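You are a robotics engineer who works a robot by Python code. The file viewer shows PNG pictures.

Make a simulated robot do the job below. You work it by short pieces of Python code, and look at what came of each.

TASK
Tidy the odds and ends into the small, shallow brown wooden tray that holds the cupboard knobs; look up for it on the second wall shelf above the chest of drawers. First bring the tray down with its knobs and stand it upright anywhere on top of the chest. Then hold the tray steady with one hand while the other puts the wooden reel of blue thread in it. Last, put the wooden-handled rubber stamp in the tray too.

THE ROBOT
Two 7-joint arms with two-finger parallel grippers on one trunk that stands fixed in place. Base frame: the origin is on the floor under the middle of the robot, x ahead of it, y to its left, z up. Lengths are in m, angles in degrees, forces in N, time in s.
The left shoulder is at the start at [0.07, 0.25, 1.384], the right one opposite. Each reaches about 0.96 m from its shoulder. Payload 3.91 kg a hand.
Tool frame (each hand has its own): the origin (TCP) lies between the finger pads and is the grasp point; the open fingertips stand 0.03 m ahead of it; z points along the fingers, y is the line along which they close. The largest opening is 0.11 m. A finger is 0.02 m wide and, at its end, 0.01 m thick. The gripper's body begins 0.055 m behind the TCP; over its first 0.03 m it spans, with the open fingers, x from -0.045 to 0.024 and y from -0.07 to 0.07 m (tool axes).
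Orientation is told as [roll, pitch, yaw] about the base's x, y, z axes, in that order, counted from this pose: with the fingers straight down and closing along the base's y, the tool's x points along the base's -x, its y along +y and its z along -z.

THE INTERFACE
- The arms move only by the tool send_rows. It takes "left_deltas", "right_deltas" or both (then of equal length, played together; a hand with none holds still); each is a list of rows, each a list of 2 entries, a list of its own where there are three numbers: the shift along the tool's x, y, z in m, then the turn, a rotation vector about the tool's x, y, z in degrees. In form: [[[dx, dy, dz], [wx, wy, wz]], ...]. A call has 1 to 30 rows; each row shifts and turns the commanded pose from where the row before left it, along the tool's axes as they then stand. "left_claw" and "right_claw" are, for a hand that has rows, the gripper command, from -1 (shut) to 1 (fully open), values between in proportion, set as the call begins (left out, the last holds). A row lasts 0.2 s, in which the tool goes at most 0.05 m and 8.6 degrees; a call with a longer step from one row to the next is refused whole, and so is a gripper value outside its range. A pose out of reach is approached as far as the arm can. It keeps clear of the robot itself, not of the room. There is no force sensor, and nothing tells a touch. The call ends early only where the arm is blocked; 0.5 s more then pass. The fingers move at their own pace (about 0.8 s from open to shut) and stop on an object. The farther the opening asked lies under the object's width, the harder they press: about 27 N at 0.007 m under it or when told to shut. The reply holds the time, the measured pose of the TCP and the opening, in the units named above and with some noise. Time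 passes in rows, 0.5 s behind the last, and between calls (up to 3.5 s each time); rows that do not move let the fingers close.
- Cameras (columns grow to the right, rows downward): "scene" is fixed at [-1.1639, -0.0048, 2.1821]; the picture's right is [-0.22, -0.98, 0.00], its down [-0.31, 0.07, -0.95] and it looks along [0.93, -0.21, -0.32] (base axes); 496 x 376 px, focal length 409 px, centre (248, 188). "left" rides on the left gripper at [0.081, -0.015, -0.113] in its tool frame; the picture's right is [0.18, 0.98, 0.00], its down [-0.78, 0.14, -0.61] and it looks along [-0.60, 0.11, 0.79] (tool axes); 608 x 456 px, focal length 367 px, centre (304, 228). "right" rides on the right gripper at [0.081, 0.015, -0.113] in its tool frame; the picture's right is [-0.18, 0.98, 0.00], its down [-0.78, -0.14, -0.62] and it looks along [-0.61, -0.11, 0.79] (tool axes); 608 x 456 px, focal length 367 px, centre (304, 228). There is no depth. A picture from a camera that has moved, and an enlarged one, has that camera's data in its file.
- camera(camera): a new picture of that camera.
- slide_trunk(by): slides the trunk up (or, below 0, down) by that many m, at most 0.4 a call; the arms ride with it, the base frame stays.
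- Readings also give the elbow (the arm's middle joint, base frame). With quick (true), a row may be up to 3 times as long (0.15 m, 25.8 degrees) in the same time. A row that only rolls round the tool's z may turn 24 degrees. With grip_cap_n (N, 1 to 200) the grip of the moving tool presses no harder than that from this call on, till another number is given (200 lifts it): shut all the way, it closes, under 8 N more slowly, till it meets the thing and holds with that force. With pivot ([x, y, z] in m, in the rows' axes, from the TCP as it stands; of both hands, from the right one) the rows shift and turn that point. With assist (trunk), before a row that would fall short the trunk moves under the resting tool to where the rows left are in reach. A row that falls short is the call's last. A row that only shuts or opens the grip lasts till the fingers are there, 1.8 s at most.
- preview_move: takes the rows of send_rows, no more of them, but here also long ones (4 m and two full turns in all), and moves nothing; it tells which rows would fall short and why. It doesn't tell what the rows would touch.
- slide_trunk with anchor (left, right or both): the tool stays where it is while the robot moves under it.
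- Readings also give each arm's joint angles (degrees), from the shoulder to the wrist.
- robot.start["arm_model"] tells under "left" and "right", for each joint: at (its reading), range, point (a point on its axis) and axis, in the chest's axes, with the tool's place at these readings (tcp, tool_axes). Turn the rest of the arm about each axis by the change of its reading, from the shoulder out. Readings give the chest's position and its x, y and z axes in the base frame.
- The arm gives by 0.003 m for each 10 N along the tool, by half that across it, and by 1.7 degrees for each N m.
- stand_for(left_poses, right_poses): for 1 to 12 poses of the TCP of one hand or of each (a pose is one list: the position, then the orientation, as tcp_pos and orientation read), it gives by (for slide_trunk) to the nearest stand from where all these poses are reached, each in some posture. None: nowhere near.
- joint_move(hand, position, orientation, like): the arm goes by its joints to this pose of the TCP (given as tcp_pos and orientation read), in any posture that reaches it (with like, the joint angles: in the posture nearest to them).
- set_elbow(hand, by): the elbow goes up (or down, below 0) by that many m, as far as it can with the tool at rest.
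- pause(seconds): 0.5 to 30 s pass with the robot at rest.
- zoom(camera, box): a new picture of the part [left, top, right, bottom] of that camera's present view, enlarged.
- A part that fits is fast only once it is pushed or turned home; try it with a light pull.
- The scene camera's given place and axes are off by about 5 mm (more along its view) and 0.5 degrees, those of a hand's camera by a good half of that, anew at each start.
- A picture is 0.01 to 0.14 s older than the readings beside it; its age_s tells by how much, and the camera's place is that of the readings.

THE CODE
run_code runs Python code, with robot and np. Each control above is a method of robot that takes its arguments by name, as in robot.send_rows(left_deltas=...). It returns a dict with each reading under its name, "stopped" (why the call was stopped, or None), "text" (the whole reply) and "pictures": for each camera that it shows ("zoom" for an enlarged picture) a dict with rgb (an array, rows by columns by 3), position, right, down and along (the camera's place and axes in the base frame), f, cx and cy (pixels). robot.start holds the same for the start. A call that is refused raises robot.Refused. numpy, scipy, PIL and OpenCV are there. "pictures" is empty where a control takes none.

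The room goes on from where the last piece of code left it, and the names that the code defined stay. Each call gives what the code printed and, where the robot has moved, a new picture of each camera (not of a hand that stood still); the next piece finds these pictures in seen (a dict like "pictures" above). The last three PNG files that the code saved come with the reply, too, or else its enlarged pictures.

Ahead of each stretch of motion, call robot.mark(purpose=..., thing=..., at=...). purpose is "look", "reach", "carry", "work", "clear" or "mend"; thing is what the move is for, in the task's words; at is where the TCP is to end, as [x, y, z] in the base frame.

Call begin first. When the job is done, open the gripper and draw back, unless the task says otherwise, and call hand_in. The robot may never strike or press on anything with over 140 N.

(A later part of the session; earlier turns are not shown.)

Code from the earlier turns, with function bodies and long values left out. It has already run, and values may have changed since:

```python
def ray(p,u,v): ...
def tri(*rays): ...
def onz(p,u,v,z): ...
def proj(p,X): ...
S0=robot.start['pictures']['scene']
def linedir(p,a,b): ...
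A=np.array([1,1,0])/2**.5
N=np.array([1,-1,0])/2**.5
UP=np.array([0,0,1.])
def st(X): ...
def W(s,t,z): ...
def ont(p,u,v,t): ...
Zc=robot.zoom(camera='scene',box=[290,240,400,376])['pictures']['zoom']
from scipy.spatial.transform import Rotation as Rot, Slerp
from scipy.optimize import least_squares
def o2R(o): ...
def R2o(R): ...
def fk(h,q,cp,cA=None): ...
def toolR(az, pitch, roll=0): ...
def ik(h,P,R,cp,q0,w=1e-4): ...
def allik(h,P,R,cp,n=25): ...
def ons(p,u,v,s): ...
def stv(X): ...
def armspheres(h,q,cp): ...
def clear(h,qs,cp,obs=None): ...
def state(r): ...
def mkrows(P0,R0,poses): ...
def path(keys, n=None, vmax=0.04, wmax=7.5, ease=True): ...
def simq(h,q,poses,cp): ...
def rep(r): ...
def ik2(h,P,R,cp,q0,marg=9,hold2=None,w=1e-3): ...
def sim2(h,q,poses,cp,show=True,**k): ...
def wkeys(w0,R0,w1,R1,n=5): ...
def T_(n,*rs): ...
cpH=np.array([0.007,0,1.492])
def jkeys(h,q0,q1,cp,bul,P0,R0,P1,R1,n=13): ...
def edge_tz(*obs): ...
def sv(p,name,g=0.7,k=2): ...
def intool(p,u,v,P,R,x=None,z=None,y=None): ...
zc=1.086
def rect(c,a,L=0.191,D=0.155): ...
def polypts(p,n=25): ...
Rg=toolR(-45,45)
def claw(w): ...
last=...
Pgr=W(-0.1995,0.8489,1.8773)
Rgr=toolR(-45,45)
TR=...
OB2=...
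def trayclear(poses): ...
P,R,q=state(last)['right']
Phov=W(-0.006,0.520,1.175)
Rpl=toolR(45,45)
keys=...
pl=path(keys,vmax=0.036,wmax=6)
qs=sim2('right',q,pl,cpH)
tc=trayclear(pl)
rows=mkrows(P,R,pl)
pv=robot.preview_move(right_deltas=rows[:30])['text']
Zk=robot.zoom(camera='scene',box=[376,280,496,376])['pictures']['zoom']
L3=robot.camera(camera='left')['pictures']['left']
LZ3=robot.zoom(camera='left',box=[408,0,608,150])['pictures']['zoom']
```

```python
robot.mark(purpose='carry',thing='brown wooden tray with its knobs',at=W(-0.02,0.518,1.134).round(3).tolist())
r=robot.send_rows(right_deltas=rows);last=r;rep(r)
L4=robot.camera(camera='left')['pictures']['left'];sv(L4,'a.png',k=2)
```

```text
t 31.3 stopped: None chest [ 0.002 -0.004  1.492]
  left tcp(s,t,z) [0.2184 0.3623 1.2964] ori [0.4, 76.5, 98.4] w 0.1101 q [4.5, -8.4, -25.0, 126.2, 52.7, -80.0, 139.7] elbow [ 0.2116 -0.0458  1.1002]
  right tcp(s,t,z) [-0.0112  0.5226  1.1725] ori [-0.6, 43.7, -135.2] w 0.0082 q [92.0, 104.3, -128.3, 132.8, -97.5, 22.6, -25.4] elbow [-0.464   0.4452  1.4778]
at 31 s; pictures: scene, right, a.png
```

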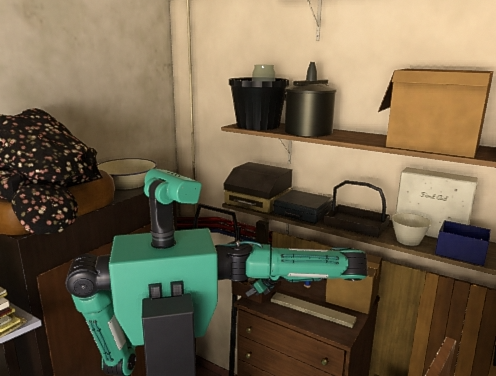

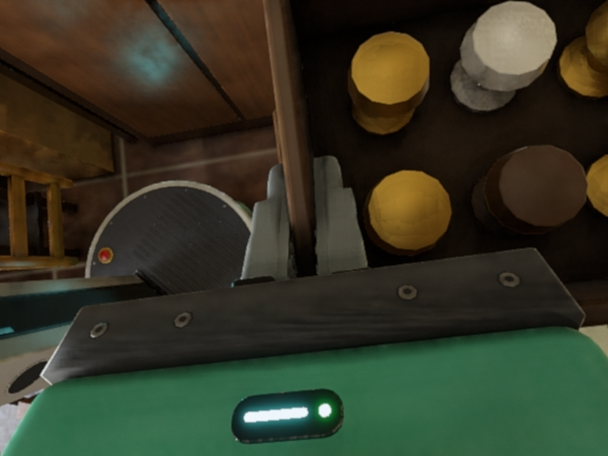

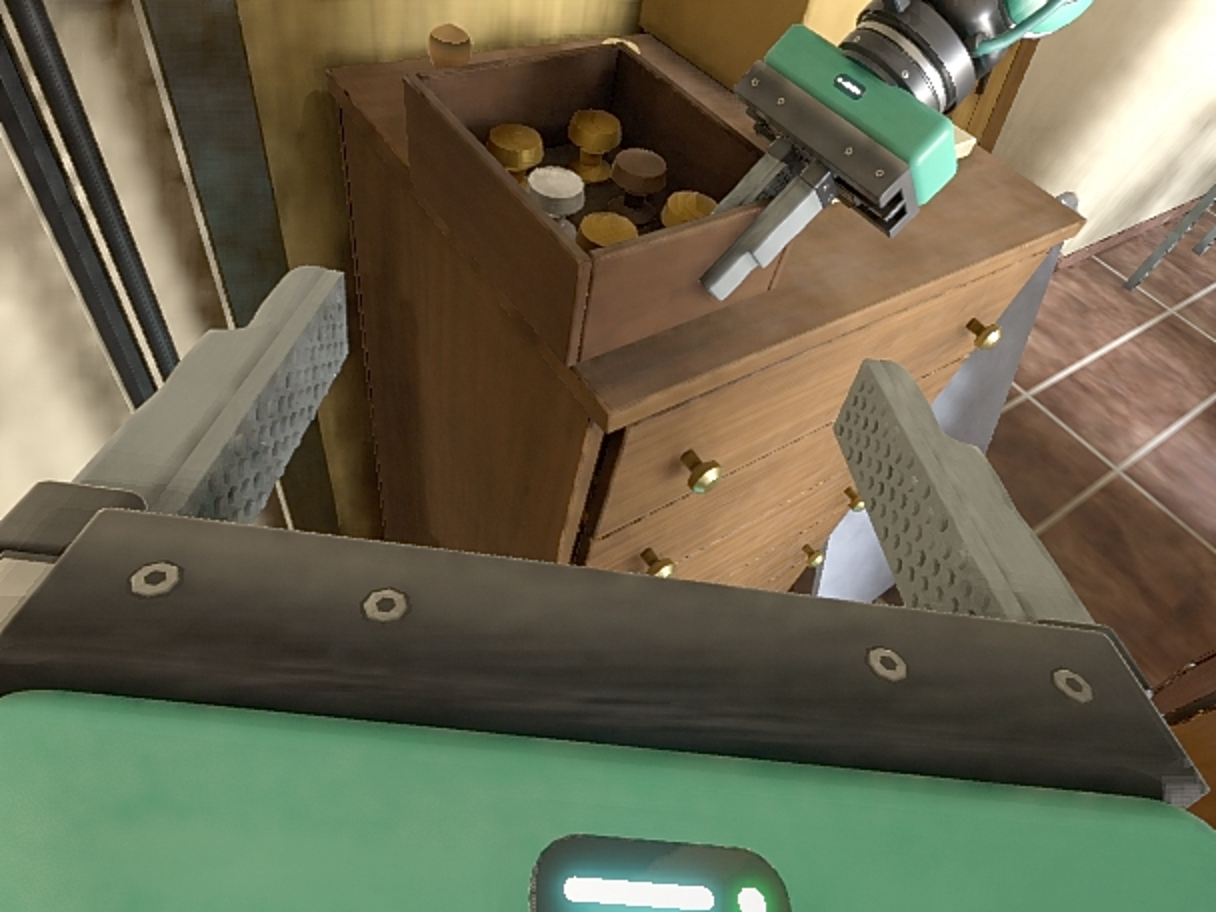

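```python
LZ4=robot.zoom(camera='left',box=[170,0,470,225])['pictures']['zoom']
sv(LZ4,'a.png',g=0.6,k=2)
Zl=robot.zoom(camera='scene',box=[225,255,325,330])['pictures']['zoom']
sv(Zl,'b.png',g=0.6,k=2)
```

```text
at 31 s; pictures: a.png, b.png
```

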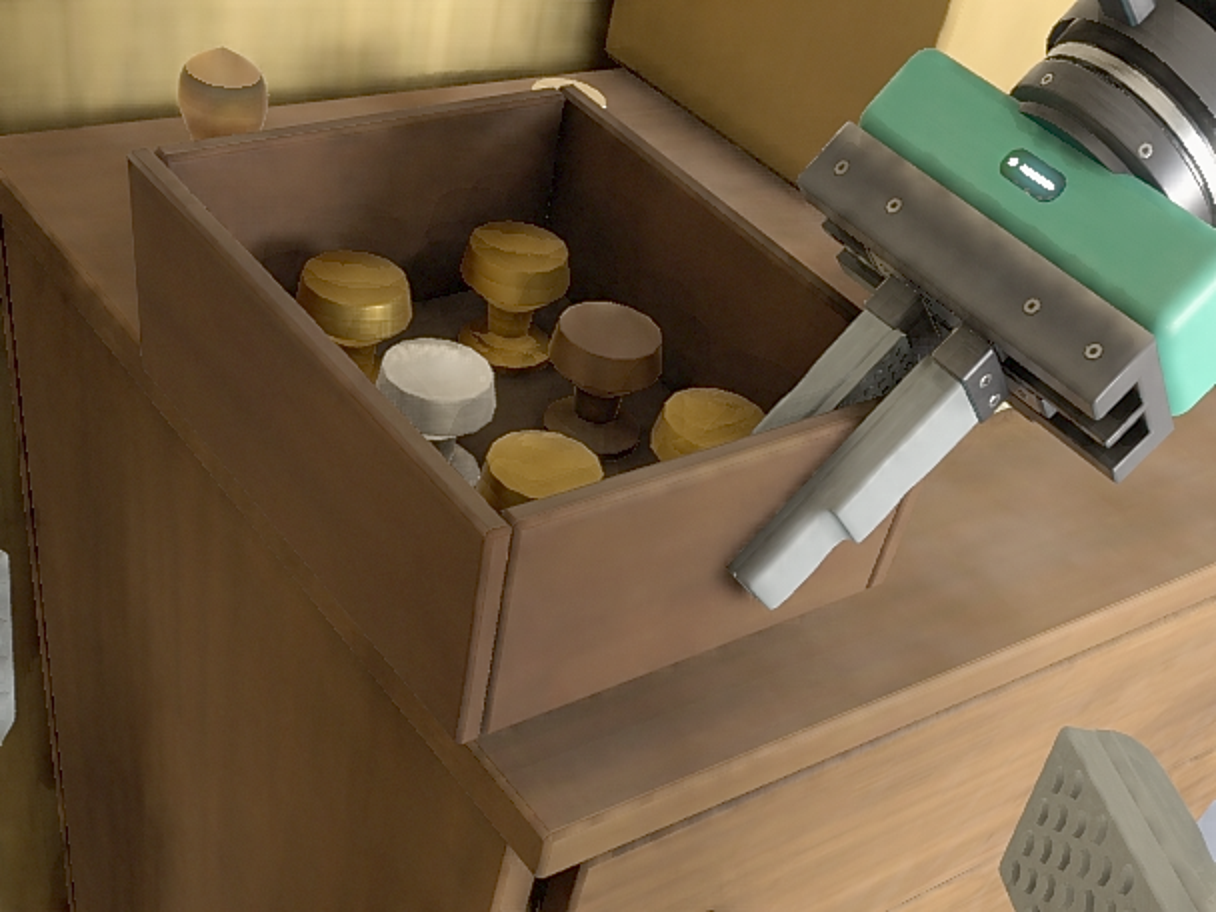

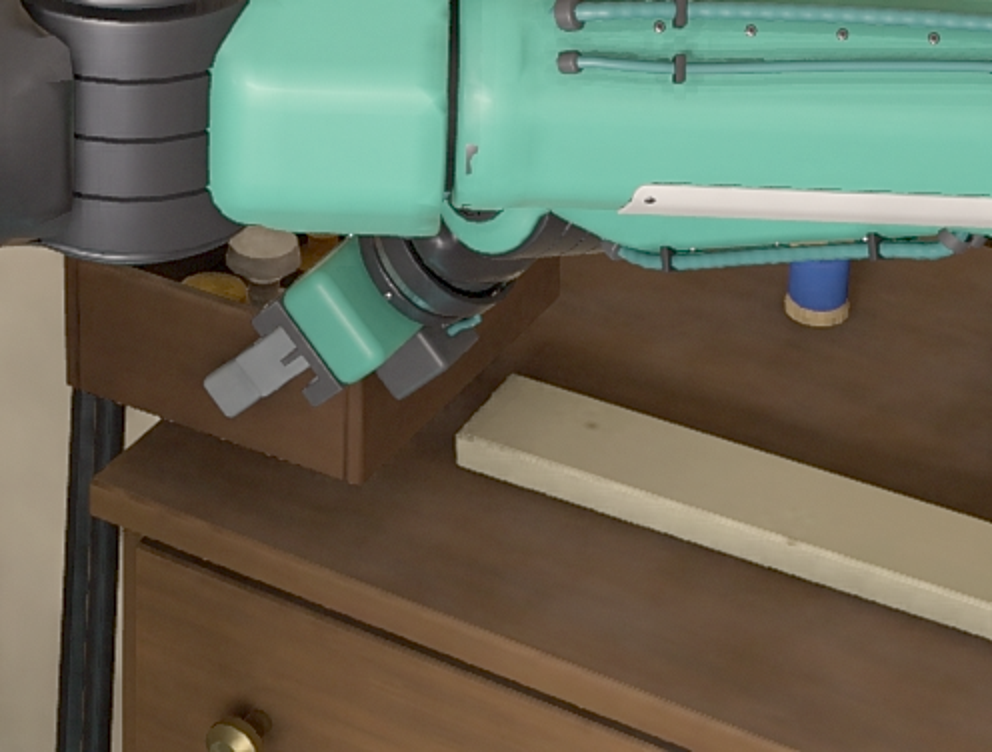

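```python
P,R,q=state(last)['right']
# right outer finger tip (tool y negative = toward the robot side)
for uv,loc in [((730,570),[0.009,-0.004,0.03]),((772,608),[0.009,-0.014,0.029])]:
    X=P+R@np.array(loc);print('tip pred',proj(LZ4,X)*2,uv)
obsT={(0,0,0):(460,742),(0,0,1):(488,528),(1,0,0):(883,586),(0,1,1):(130,155),(1,1,1):(572,85),(0,1,0):(143,365)}
def tray_model(x):
    c=W(*x[:3]);Rm=np.c_[-A,N,UP];Rm=Rot.from_rotvec(Rm@x[3:6]).as_matrix()@Rm
    return lambda k:c+Rm@(np.array(k)*x[6:9])
def fres(x):
    m=tray_model(x);r=[(proj(LZ4,m(k))*2-np.array(v)) for k,v in obsT.items()]
    return np.r_[np.ravel(r),(m((0.69,0,0.7))@N-(P@N-0.004))*3000,(x[7]-0.186)*500,(x[8]-0.067)*500]
f=least_squares(fres,[0.09,0.518,1.125,0,0,0,0.152,0.186,0.067]);x=f.x;print(x.round(4),np.degrees(x[3:6]).round(1),f.fun.round(1))
m=tray_model(x)
for k in [(0,0,0),(1,0,0),(0,1,0),(1,1,0),(0,0,1)]: print(k,st(m(k)))
print('chest fl',st(onz(LZ4,548/2,833/2,zc)),st(onz(LZ4,0,135/2,zc)),'knob',st(onz(LZ4,223/2,95/2,1.149)))
print('scene: tray fr bot',st(ont(Zl,360/2,485/2,0.5185)),'tray fl bot',st(ont(Zl,68/2,383/2,0.5185)),'chest fl',st(ont(Zl,92/2,485/2,0.5045)),'stick fl',st(ont(Zl,456/2,462/2,0.605)))
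```

```text
tip pred [724.80174265 557.8841171 ] (730, 570)
tip pred [750.12187031 576.96588941] (772, 608)
[ 0.0982  0.5175  1.1209 -0.0242 -0.0245 -0.0031  0.159   0.1914  0.0688] [-1.4 -1.4 -0.2] [-1.  -0.3  0.4  1.7 -0.2 -2.5 -0.6 -3.5 -0.4  2.2  1.7  2.1 -0.4  2.7
  0.9]
(0, 0, 0) [0.0982 0.5175 1.1209]
(1, 0, 0) [-0.0607  0.5171  1.1248]
(0, 1, 0) [0.0976 0.7089 1.1163]
(1, 1, 0) [-0.0614  0.7084  1.1202]
(0, 0, 1) [0.0999 0.5192 1.1897]
chest fl [0.0714 0.5026 1.086 ] [0.061  0.9237 1.086 ] knob [0.0182 0.8098 1.149 ]
scene: tray fr bot [-0.0444  0.5185  1.1213] tray fl bot [0.1136 0.5185 1.1186] chest fl [0.091  0.5045 1.0796] stick fl [-0.0453  0.605   1.0842]
at 31 s; pictures: none, as the robot has not moved
```

```python
P,R,q=state(last)['right']
Rm=np.c_[-A,N,UP];Rc=Rot.from_rotvec(-Rm@x[3:6]*np.array([1,1,1])).as_matrix();Rl=Rc@R
bot=[P+Rc@(m(k)-P) for k in [(0,0,0),(1,0,0),(0,1,0),(1,1,0)]];print([st(b) for b in bot])
zb=np.mean([b[2] for b in bot]);dz=1.091-zb
P1=P+W(0.007,-0.004,dz)
pl=[(P+W(0.005,-0.002,dz*0.3),Rot.from_rotvec(-0.6*Rm@x[3:6]).as_matrix()@R),(P+W(0.007,-0.004,dz*0.72),Rl),(P1,Rl)]
r=robot.send_rows(right_deltas=mkrows(P,R,pl));last=r;rep(r)
LZ5=robot.zoom(camera='left',box=[170,0,470,225])['pictures']['zoom']
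sv(LZ5,'a.png',g=0.6,k=2)
Zm=robot.zoom(camera='scene',box=[225,255,325,330])['pictures']['zoom']
sv(Zm,'b.png',g=0.6,k=2)
```

```text
[array([0.0994, 0.5184, 1.1235]), array([-0.0596,  0.5184,  1.1235]), array([0.0994, 0.7098, 1.1235]), array([-0.0596,  0.7098,  1.1235])]
t 32.4 stopped: None chest [ 0.004 -0.004  1.493]
  left tcp(s,t,z) [0.2169 0.3643 1.2974] ori [0.7, 76.5, 98.6] w 0.1101 q [4.6, -8.5, -25.0, 126.2, 52.7, -80.1, 139.8] elbow [ 0.2167 -0.0465  1.1016]
  right tcp(s,t,z) [-0.0013  0.518   1.1385] ori [2.3, 45.9, -133.1] w 0.0082 q [83.6, 98.2, -128.8, 130.4, -115.8, 10.7, -10.1] elbow [-0.4397  0.4789  1.4859]
at 32 s; pictures: scene, right, a.png, b.png
```

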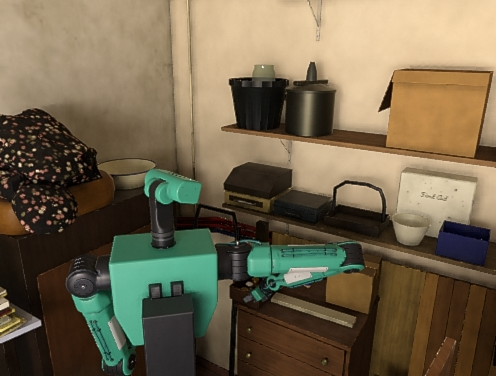

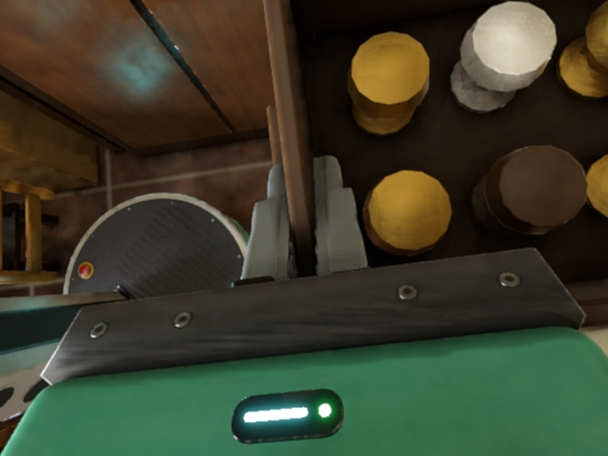

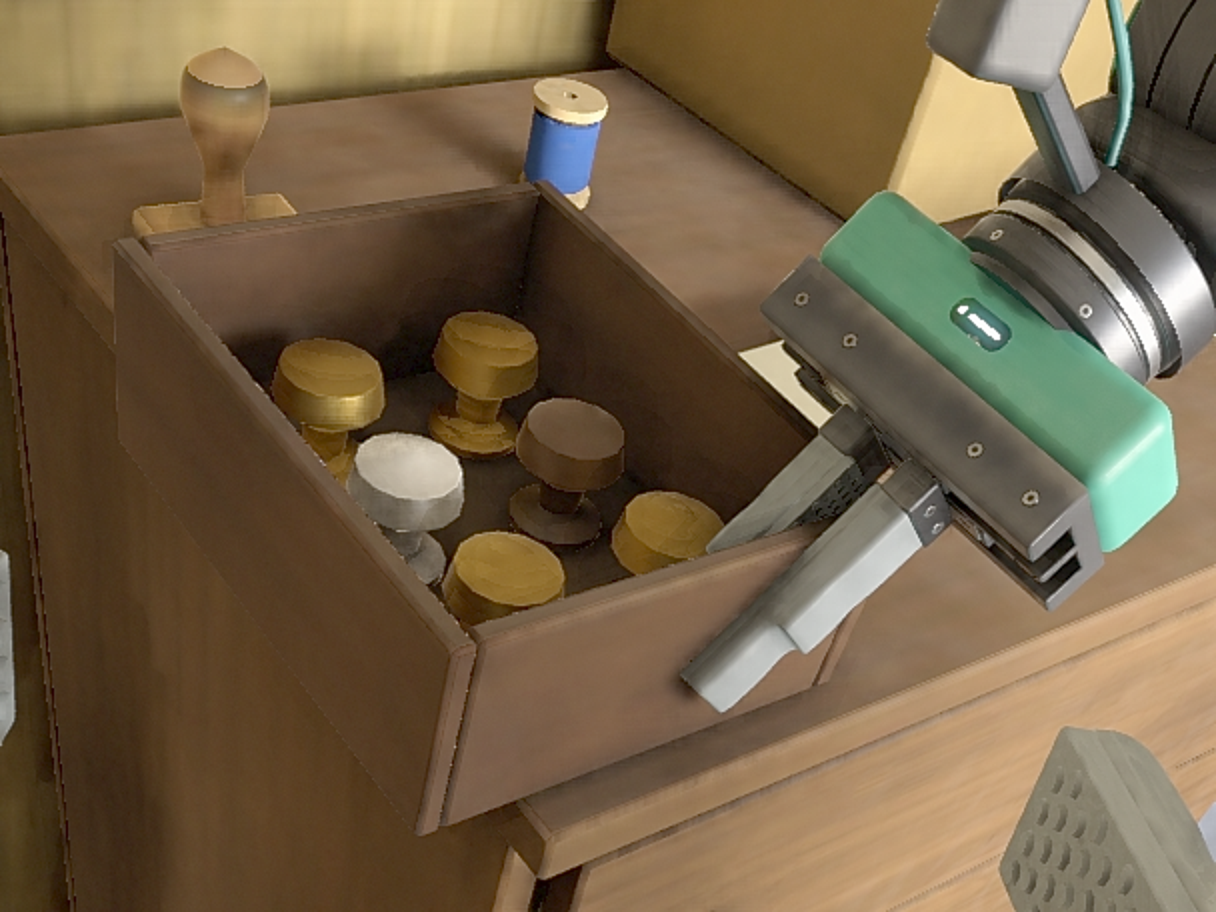

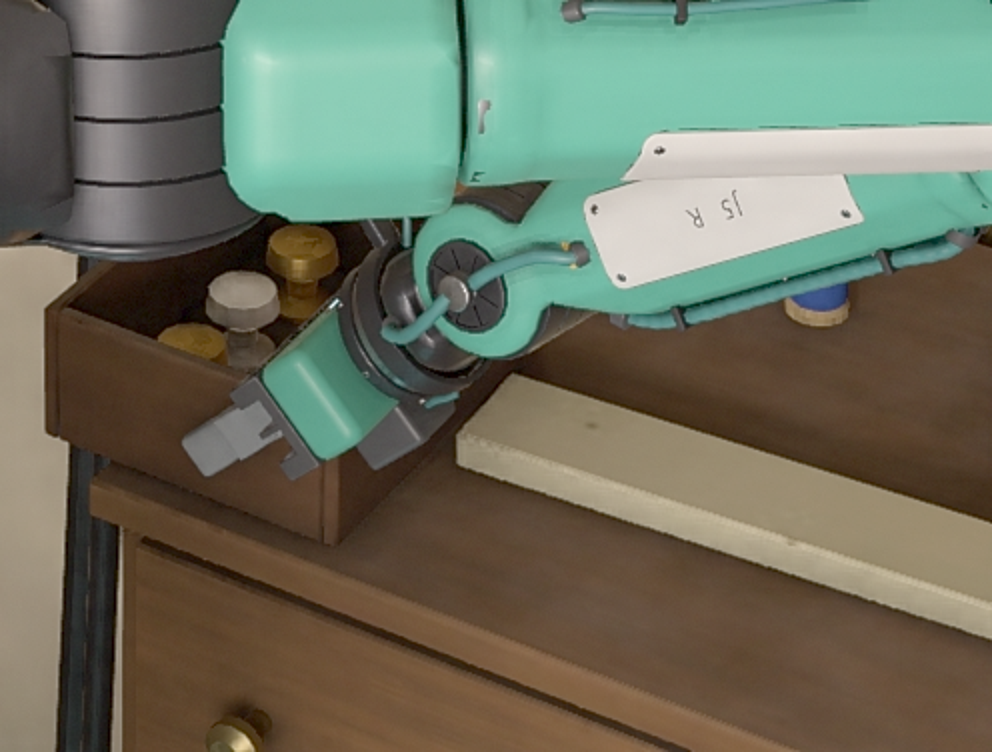

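```python
P,R,q=state(last)['right']
pl=[(P+W(s_,0,0.0005),R) for s_ in(-0.006,-0.015,-0.025,-0.034,-0.039)]
r=robot.send_rows(right_deltas=mkrows(P,R,pl));last=r;rep(r)
LZ6=robot.zoom(camera='left',box=[170,0,470,225])['pictures']['zoom']
sv(LZ6,'a.png',g=0.6,k=2)
Zn=robot.zoom(camera='scene',box=[230,255,380,368])['pictures']['zoom']
sv(Zn,'b.png',g=0.6,k=2)
```

```text
t 34.5 stopped: None chest [ 0.004 -0.004  1.496]
  left tcp(s,t,z) [0.2169 0.3642 1.2974] ori [0.7, 76.5, 98.6] w 0.1101 q [4.5, -8.4, -25.0, 126.1, 52.8, -79.9, 139.5] elbow [ 0.2115 -0.0438  1.101 ]
  right tcp(s,t,z) [-0.0422  0.5201  1.139 ] ori [2.2, 46.4, -133.3] w 0.0082 q [76.6, 104.0, -123.9, 129.3, -81.0, 9.4, -48.3] elbow [-0.4639  0.4473  1.503 ]
at 35 s; pictures: scene, right, a.png, b.png
```

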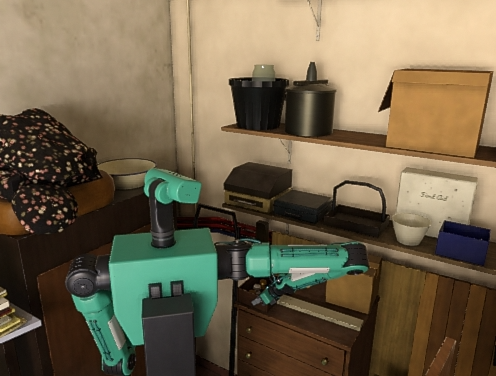

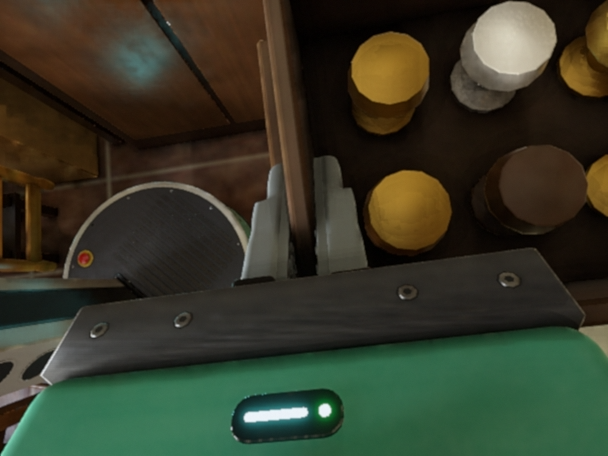

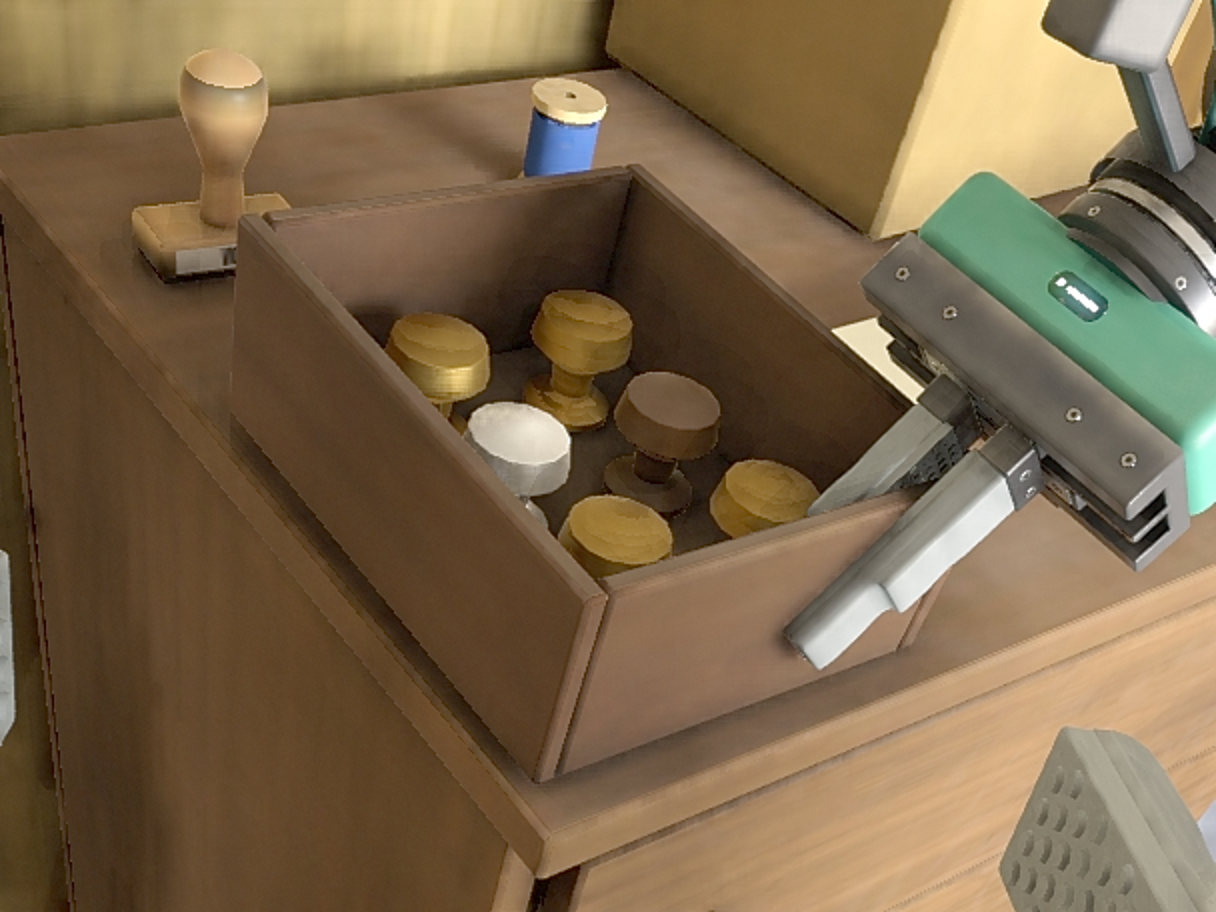

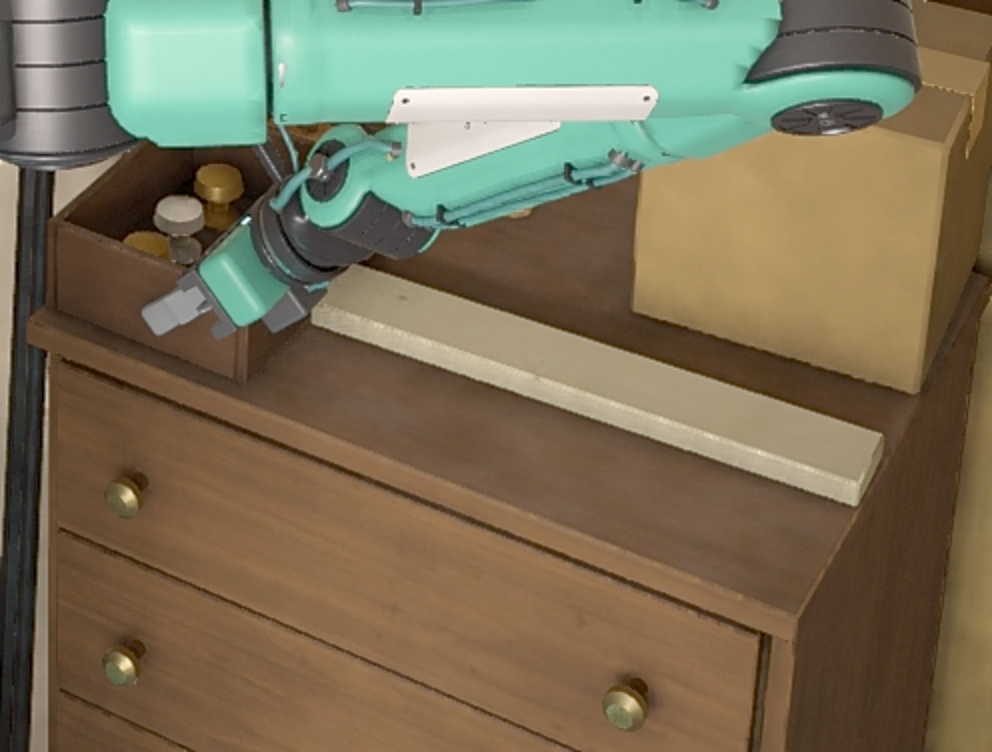

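```python
P,R,q=state(last)['right']
print('stick fr now',st(onz(Zn,856/2,506/2,1.09)),'before',st(onz(Zc,270,243,1.09)),'fl now',st(onz(Zn,311/2,321/2,1.09)),'before',st(onz(Zm,456/2,462/2,1.09)))
def fit_tray(pic,obs,tfront=None,zb=None,x0=None):
    def fr(x):
        m=tray_model(x);r=[(proj(pic,m(k))*2-np.array(v)) for k,v in obs.items()]
        ex=[(x[6]-0.158)*1000,(x[7]-0.190)*1000,(x[8]-0.0685)*1000]
        if tfront is not None: ex.append((m((0.69,0,0.7))@N-tfront)*3000)
        if zb is not None: ex+= [(m(k)[2]-zb)*3000 for k in[(0,0,0),(1,0,0),(0,1,0)]]
        return np.r_[np.ravel(r),ex]
    f=least_squares(fr,[0.07,0.516,1.09,0,0,0,0.158,0.19,0.068]);m=tray_model(f.x)
    print(f.x.round(4),np.degrees(f.x[3:6]).round(1),f.fun.round(1));print([st(m(k)) for k in [(0,0,0),(1,0,0),(0,1,0),(1,1,0)]]);return f.x
x=fit_tray(LZ6,{(0,0,0):(536,783),(0,0,1):(590,601),(1,0,0):(912,646),(0,1,1):(240,218),(1,1,1):(637,165),(0,1,0):(231,413)},tfront=P@N-0.004)
m=tray_model(x);zb=np.mean([m(k)[2] for k in [(0,0,0),(1,0,0),(0,1,0),(1,1,0)]]);print(zb)
dz=1.0835-zb
pl=[(P+W(0.0015,0,dz*0.5),R),(P+W(0.002,0,dz),R)]
r=robot.send_rows(right_deltas=mkrows(P,R,pl));last=r;rep(r);print('aim',st(pl[-1][0]))
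LZ7=robot.zoom(camera='left',box=[170,0,470,225])['pictures']['zoom']
sv(LZ7,'a.png',g=0.6,k=2)
```

```text
stick fr now [-0.4596  0.6078  1.09  ] before [-0.4303  0.6138  1.09  ] fl now [-0.0806  0.5984  1.09  ] before [-0.0495  0.5974  1.09  ]
[ 6.7800e-02  5.1660e-01  1.0911e+00  1.3600e-02  1.7600e-02 -9.0000e-04
  1.5920e-01  1.9050e-01  6.9400e-02] [ 0.8  1.  -0.1] [ 0.9  1.1 -0.6 -0.3 -1.1 -1.1 -0.3 -0.2  0.2  0.8  0.6 -0.6  1.2  0.5
  0.9 -0.5]
[array([0.0678, 0.5166, 1.0911]), array([-0.0913,  0.5165,  1.0883]), array([0.0676, 0.7072, 1.0937]), array([-0.0915,  0.707 ,  1.0909])]
1.0909860214995832
t 35.4 stopped: None chest [ 1.000e-03 -2.000e-03  1.494e+00]
  left tcp(s,t,z) [0.216  0.3633 1.2969] ori [0.6, 76.5, 98.5] w 0.1101 q [4.5, -8.4, -25.0, 125.8, 52.7, -79.8, 139.4] elbow [ 0.2115 -0.0438  1.101 ]
  right tcp(s,t,z) [-0.042   0.5206  1.1387] ori [2.2, 46.0, -133.3] w 0.0082 q [75.9, 103.3, -123.2, 128.9, -82.2, 9.3, -46.7] elbow [-0.4558  0.4497  1.5032]
aim [-0.0402  0.5201  1.1315]
at 35 s; pictures: scene, a.png
```

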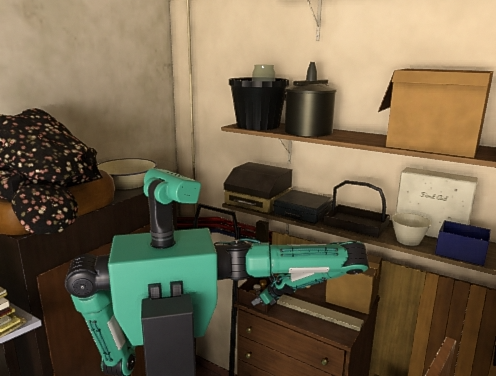

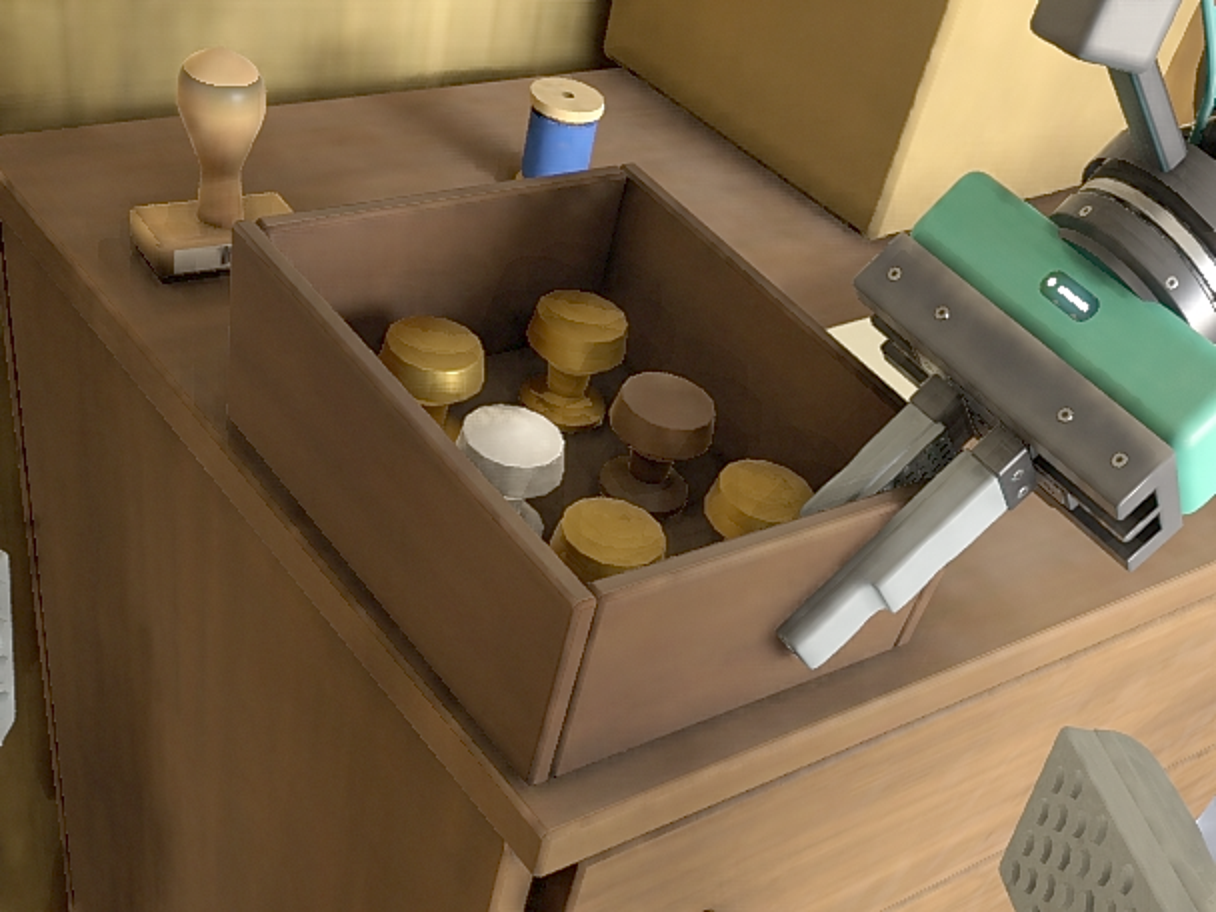

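```python
P,R,q=state(last)['right']
robot.mark(purpose='clear',thing='brown wooden tray',at=(P-R[:,2]*0.07).round(3).tolist())
r=robot.send_rows(right_deltas=mkrows(P,R,[(P+W(0,0,0.0055),R)]),right_claw=claw(0.018));last=r;rep(r)
R8p=robot.camera(camera='right')['pictures']['right']
LZ8=robot.zoom(camera='left',box=[170,0,470,225])['pictures']['zoom']
sv(LZ8,'a.png',g=0.6,k=2);sv(R8p,'b.png',g=0.55,k=2)
```

```text
t 37.1 stopped: None chest [ 0.003 -0.002  1.494]
  left tcp(s,t,z) [0.2168 0.3627 1.2964] ori [0.7, 76.5, 98.6] w 0.1101 q [4.5, -8.4, -25.0, 126.0, 52.8, -79.9, 139.5] elbow [ 0.2115 -0.0438  1.101 ]
  right tcp(s,t,z) [-0.0391  0.5212  1.1362] ori [2.6, 46.2, -133.0] w 0.0177 q [75.3, 103.0, -123.0, 129.0, -83.9, 8.4, -45.3] elbow [-0.4596  0.4513  1.501 ]
at 37 s; pictures: scene, right, a.png, b.png
```

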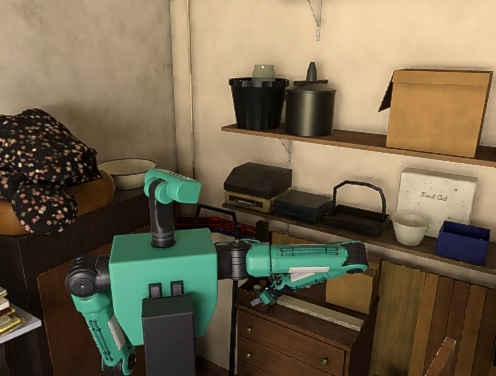

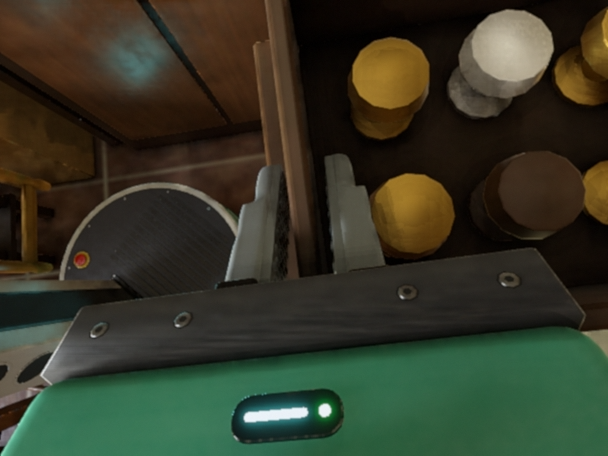

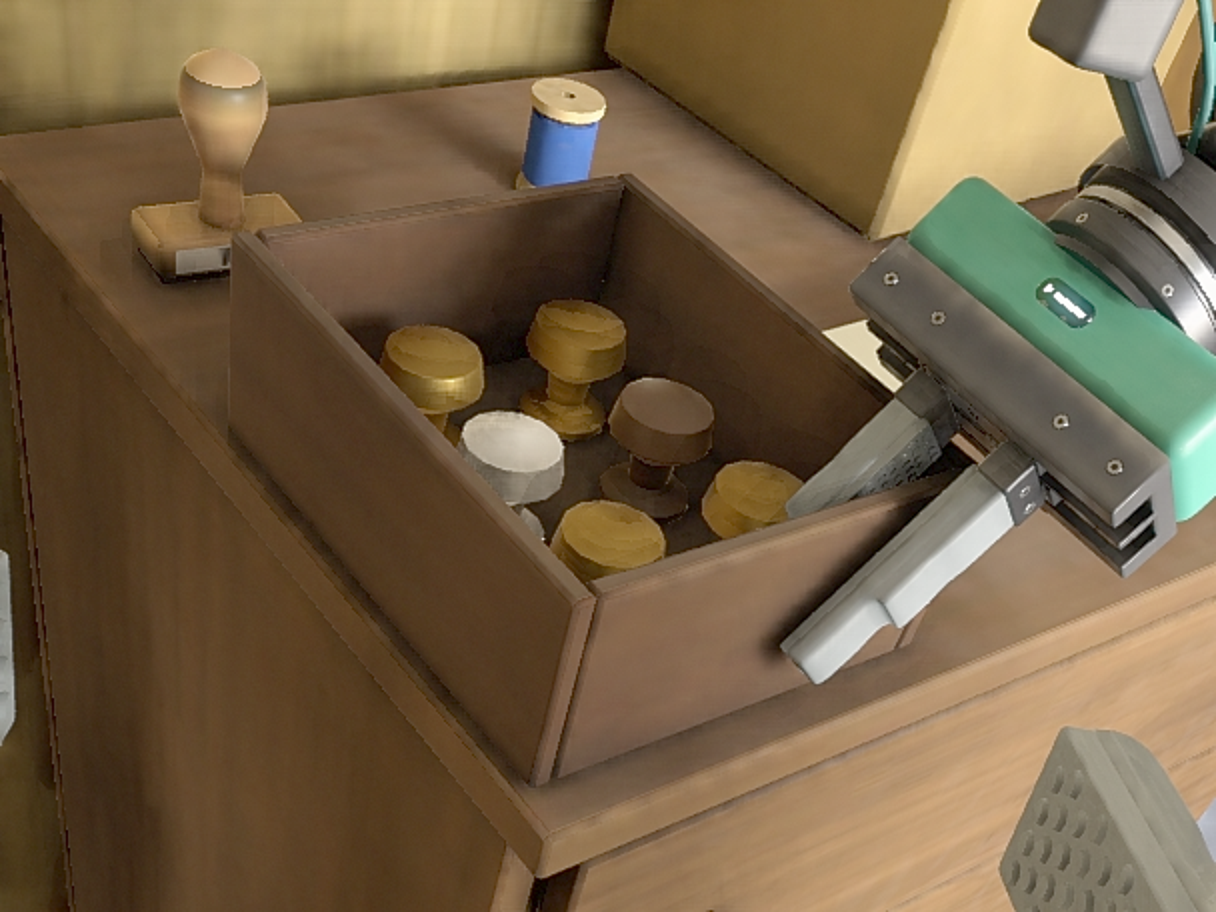

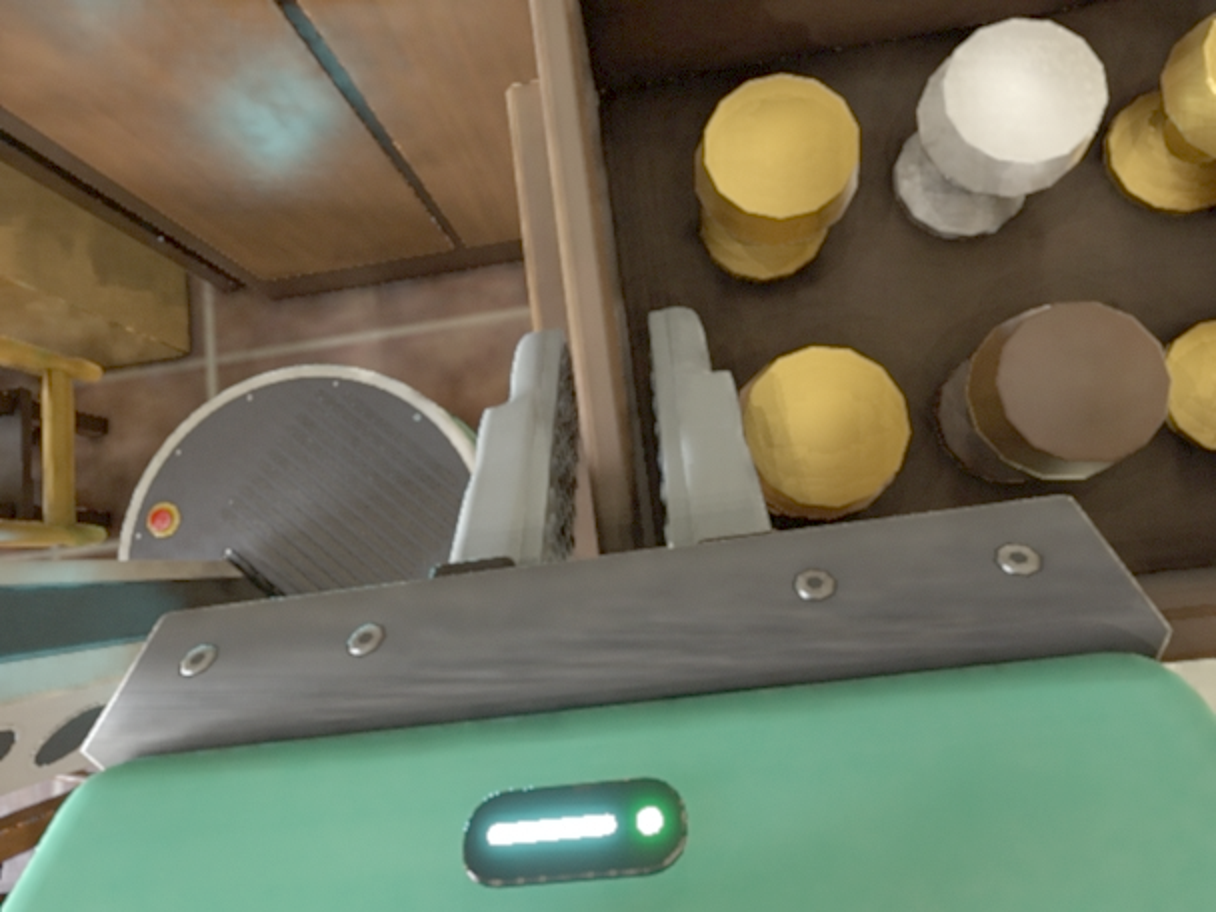

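```python
P,R,q=state(last)['right']
x=fit_tray(LZ8,{(0,0,0):(533,785),(0,0,1):(580,603),(1,0,0):(908,648),(0,1,1):(232,234),(1,1,1):(630,174),(0,1,0):(229,428)},zb=1.088)
pl=[(P-R[:,2]*d+UP*h,R) for d,h in((0.012,0.002),(0.04,0.006),(0.06,0.016))]
r=robot.send_rows(right_deltas=mkrows(P,R,pl));last=r;rep(r)
R9p=robot.camera(camera='right')['pictures']['right']
RZ10=robot.zoom(camera='right',box=[268,0,608,255])['pictures']['zoom']
LZ9=robot.zoom(camera='left',box=[170,0,470,225])['pictures']['zoom']
sv(RZ10,'a.png',g=0.55,k=2);sv(LZ9,'b.png',g=0.6,k=2)
```

```text
[ 0.0676  0.5175  1.0886 -0.0047  0.0056 -0.0012  0.1587  0.1898  0.0695] [-0.3  0.3 -0.1] [-0.2  3.2 -0.6  0.1 -0.5 -2.7  1.3 -0.8 -0.7  0.8  0.7 -1.1  0.7 -0.2
  1.   1.8 -0.8 -0.9]
[array([0.0676, 0.5175, 1.0886]), array([-0.0911,  0.5173,  1.0877]), array([0.0674, 0.7072, 1.0877]), array([-0.0913,  0.7071,  1.0868])]
t 38.8 stopped: None chest [ 0.003 -0.003  1.493]
  left tcp(s,t,z) [0.2169 0.3627 1.2964] ori [0.7, 76.5, 98.6] w 0.1101 q [4.6, -8.6, -24.9, 126.0, 52.7, -80.1, 139.6] elbow [ 0.2144 -0.0426  1.103 ]
  right tcp(s,t,z) [-0.0827  0.5175  1.1932] ori [2.6, 46.3, -133.1] w 0.0177 q [82.6, 118.3, -119.3, 133.3, -70.6, 24.4, -59.8] elbow [-0.5033  0.3564  1.5063]
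at 39 s; pictures: scene, right, a.png, b.png
```

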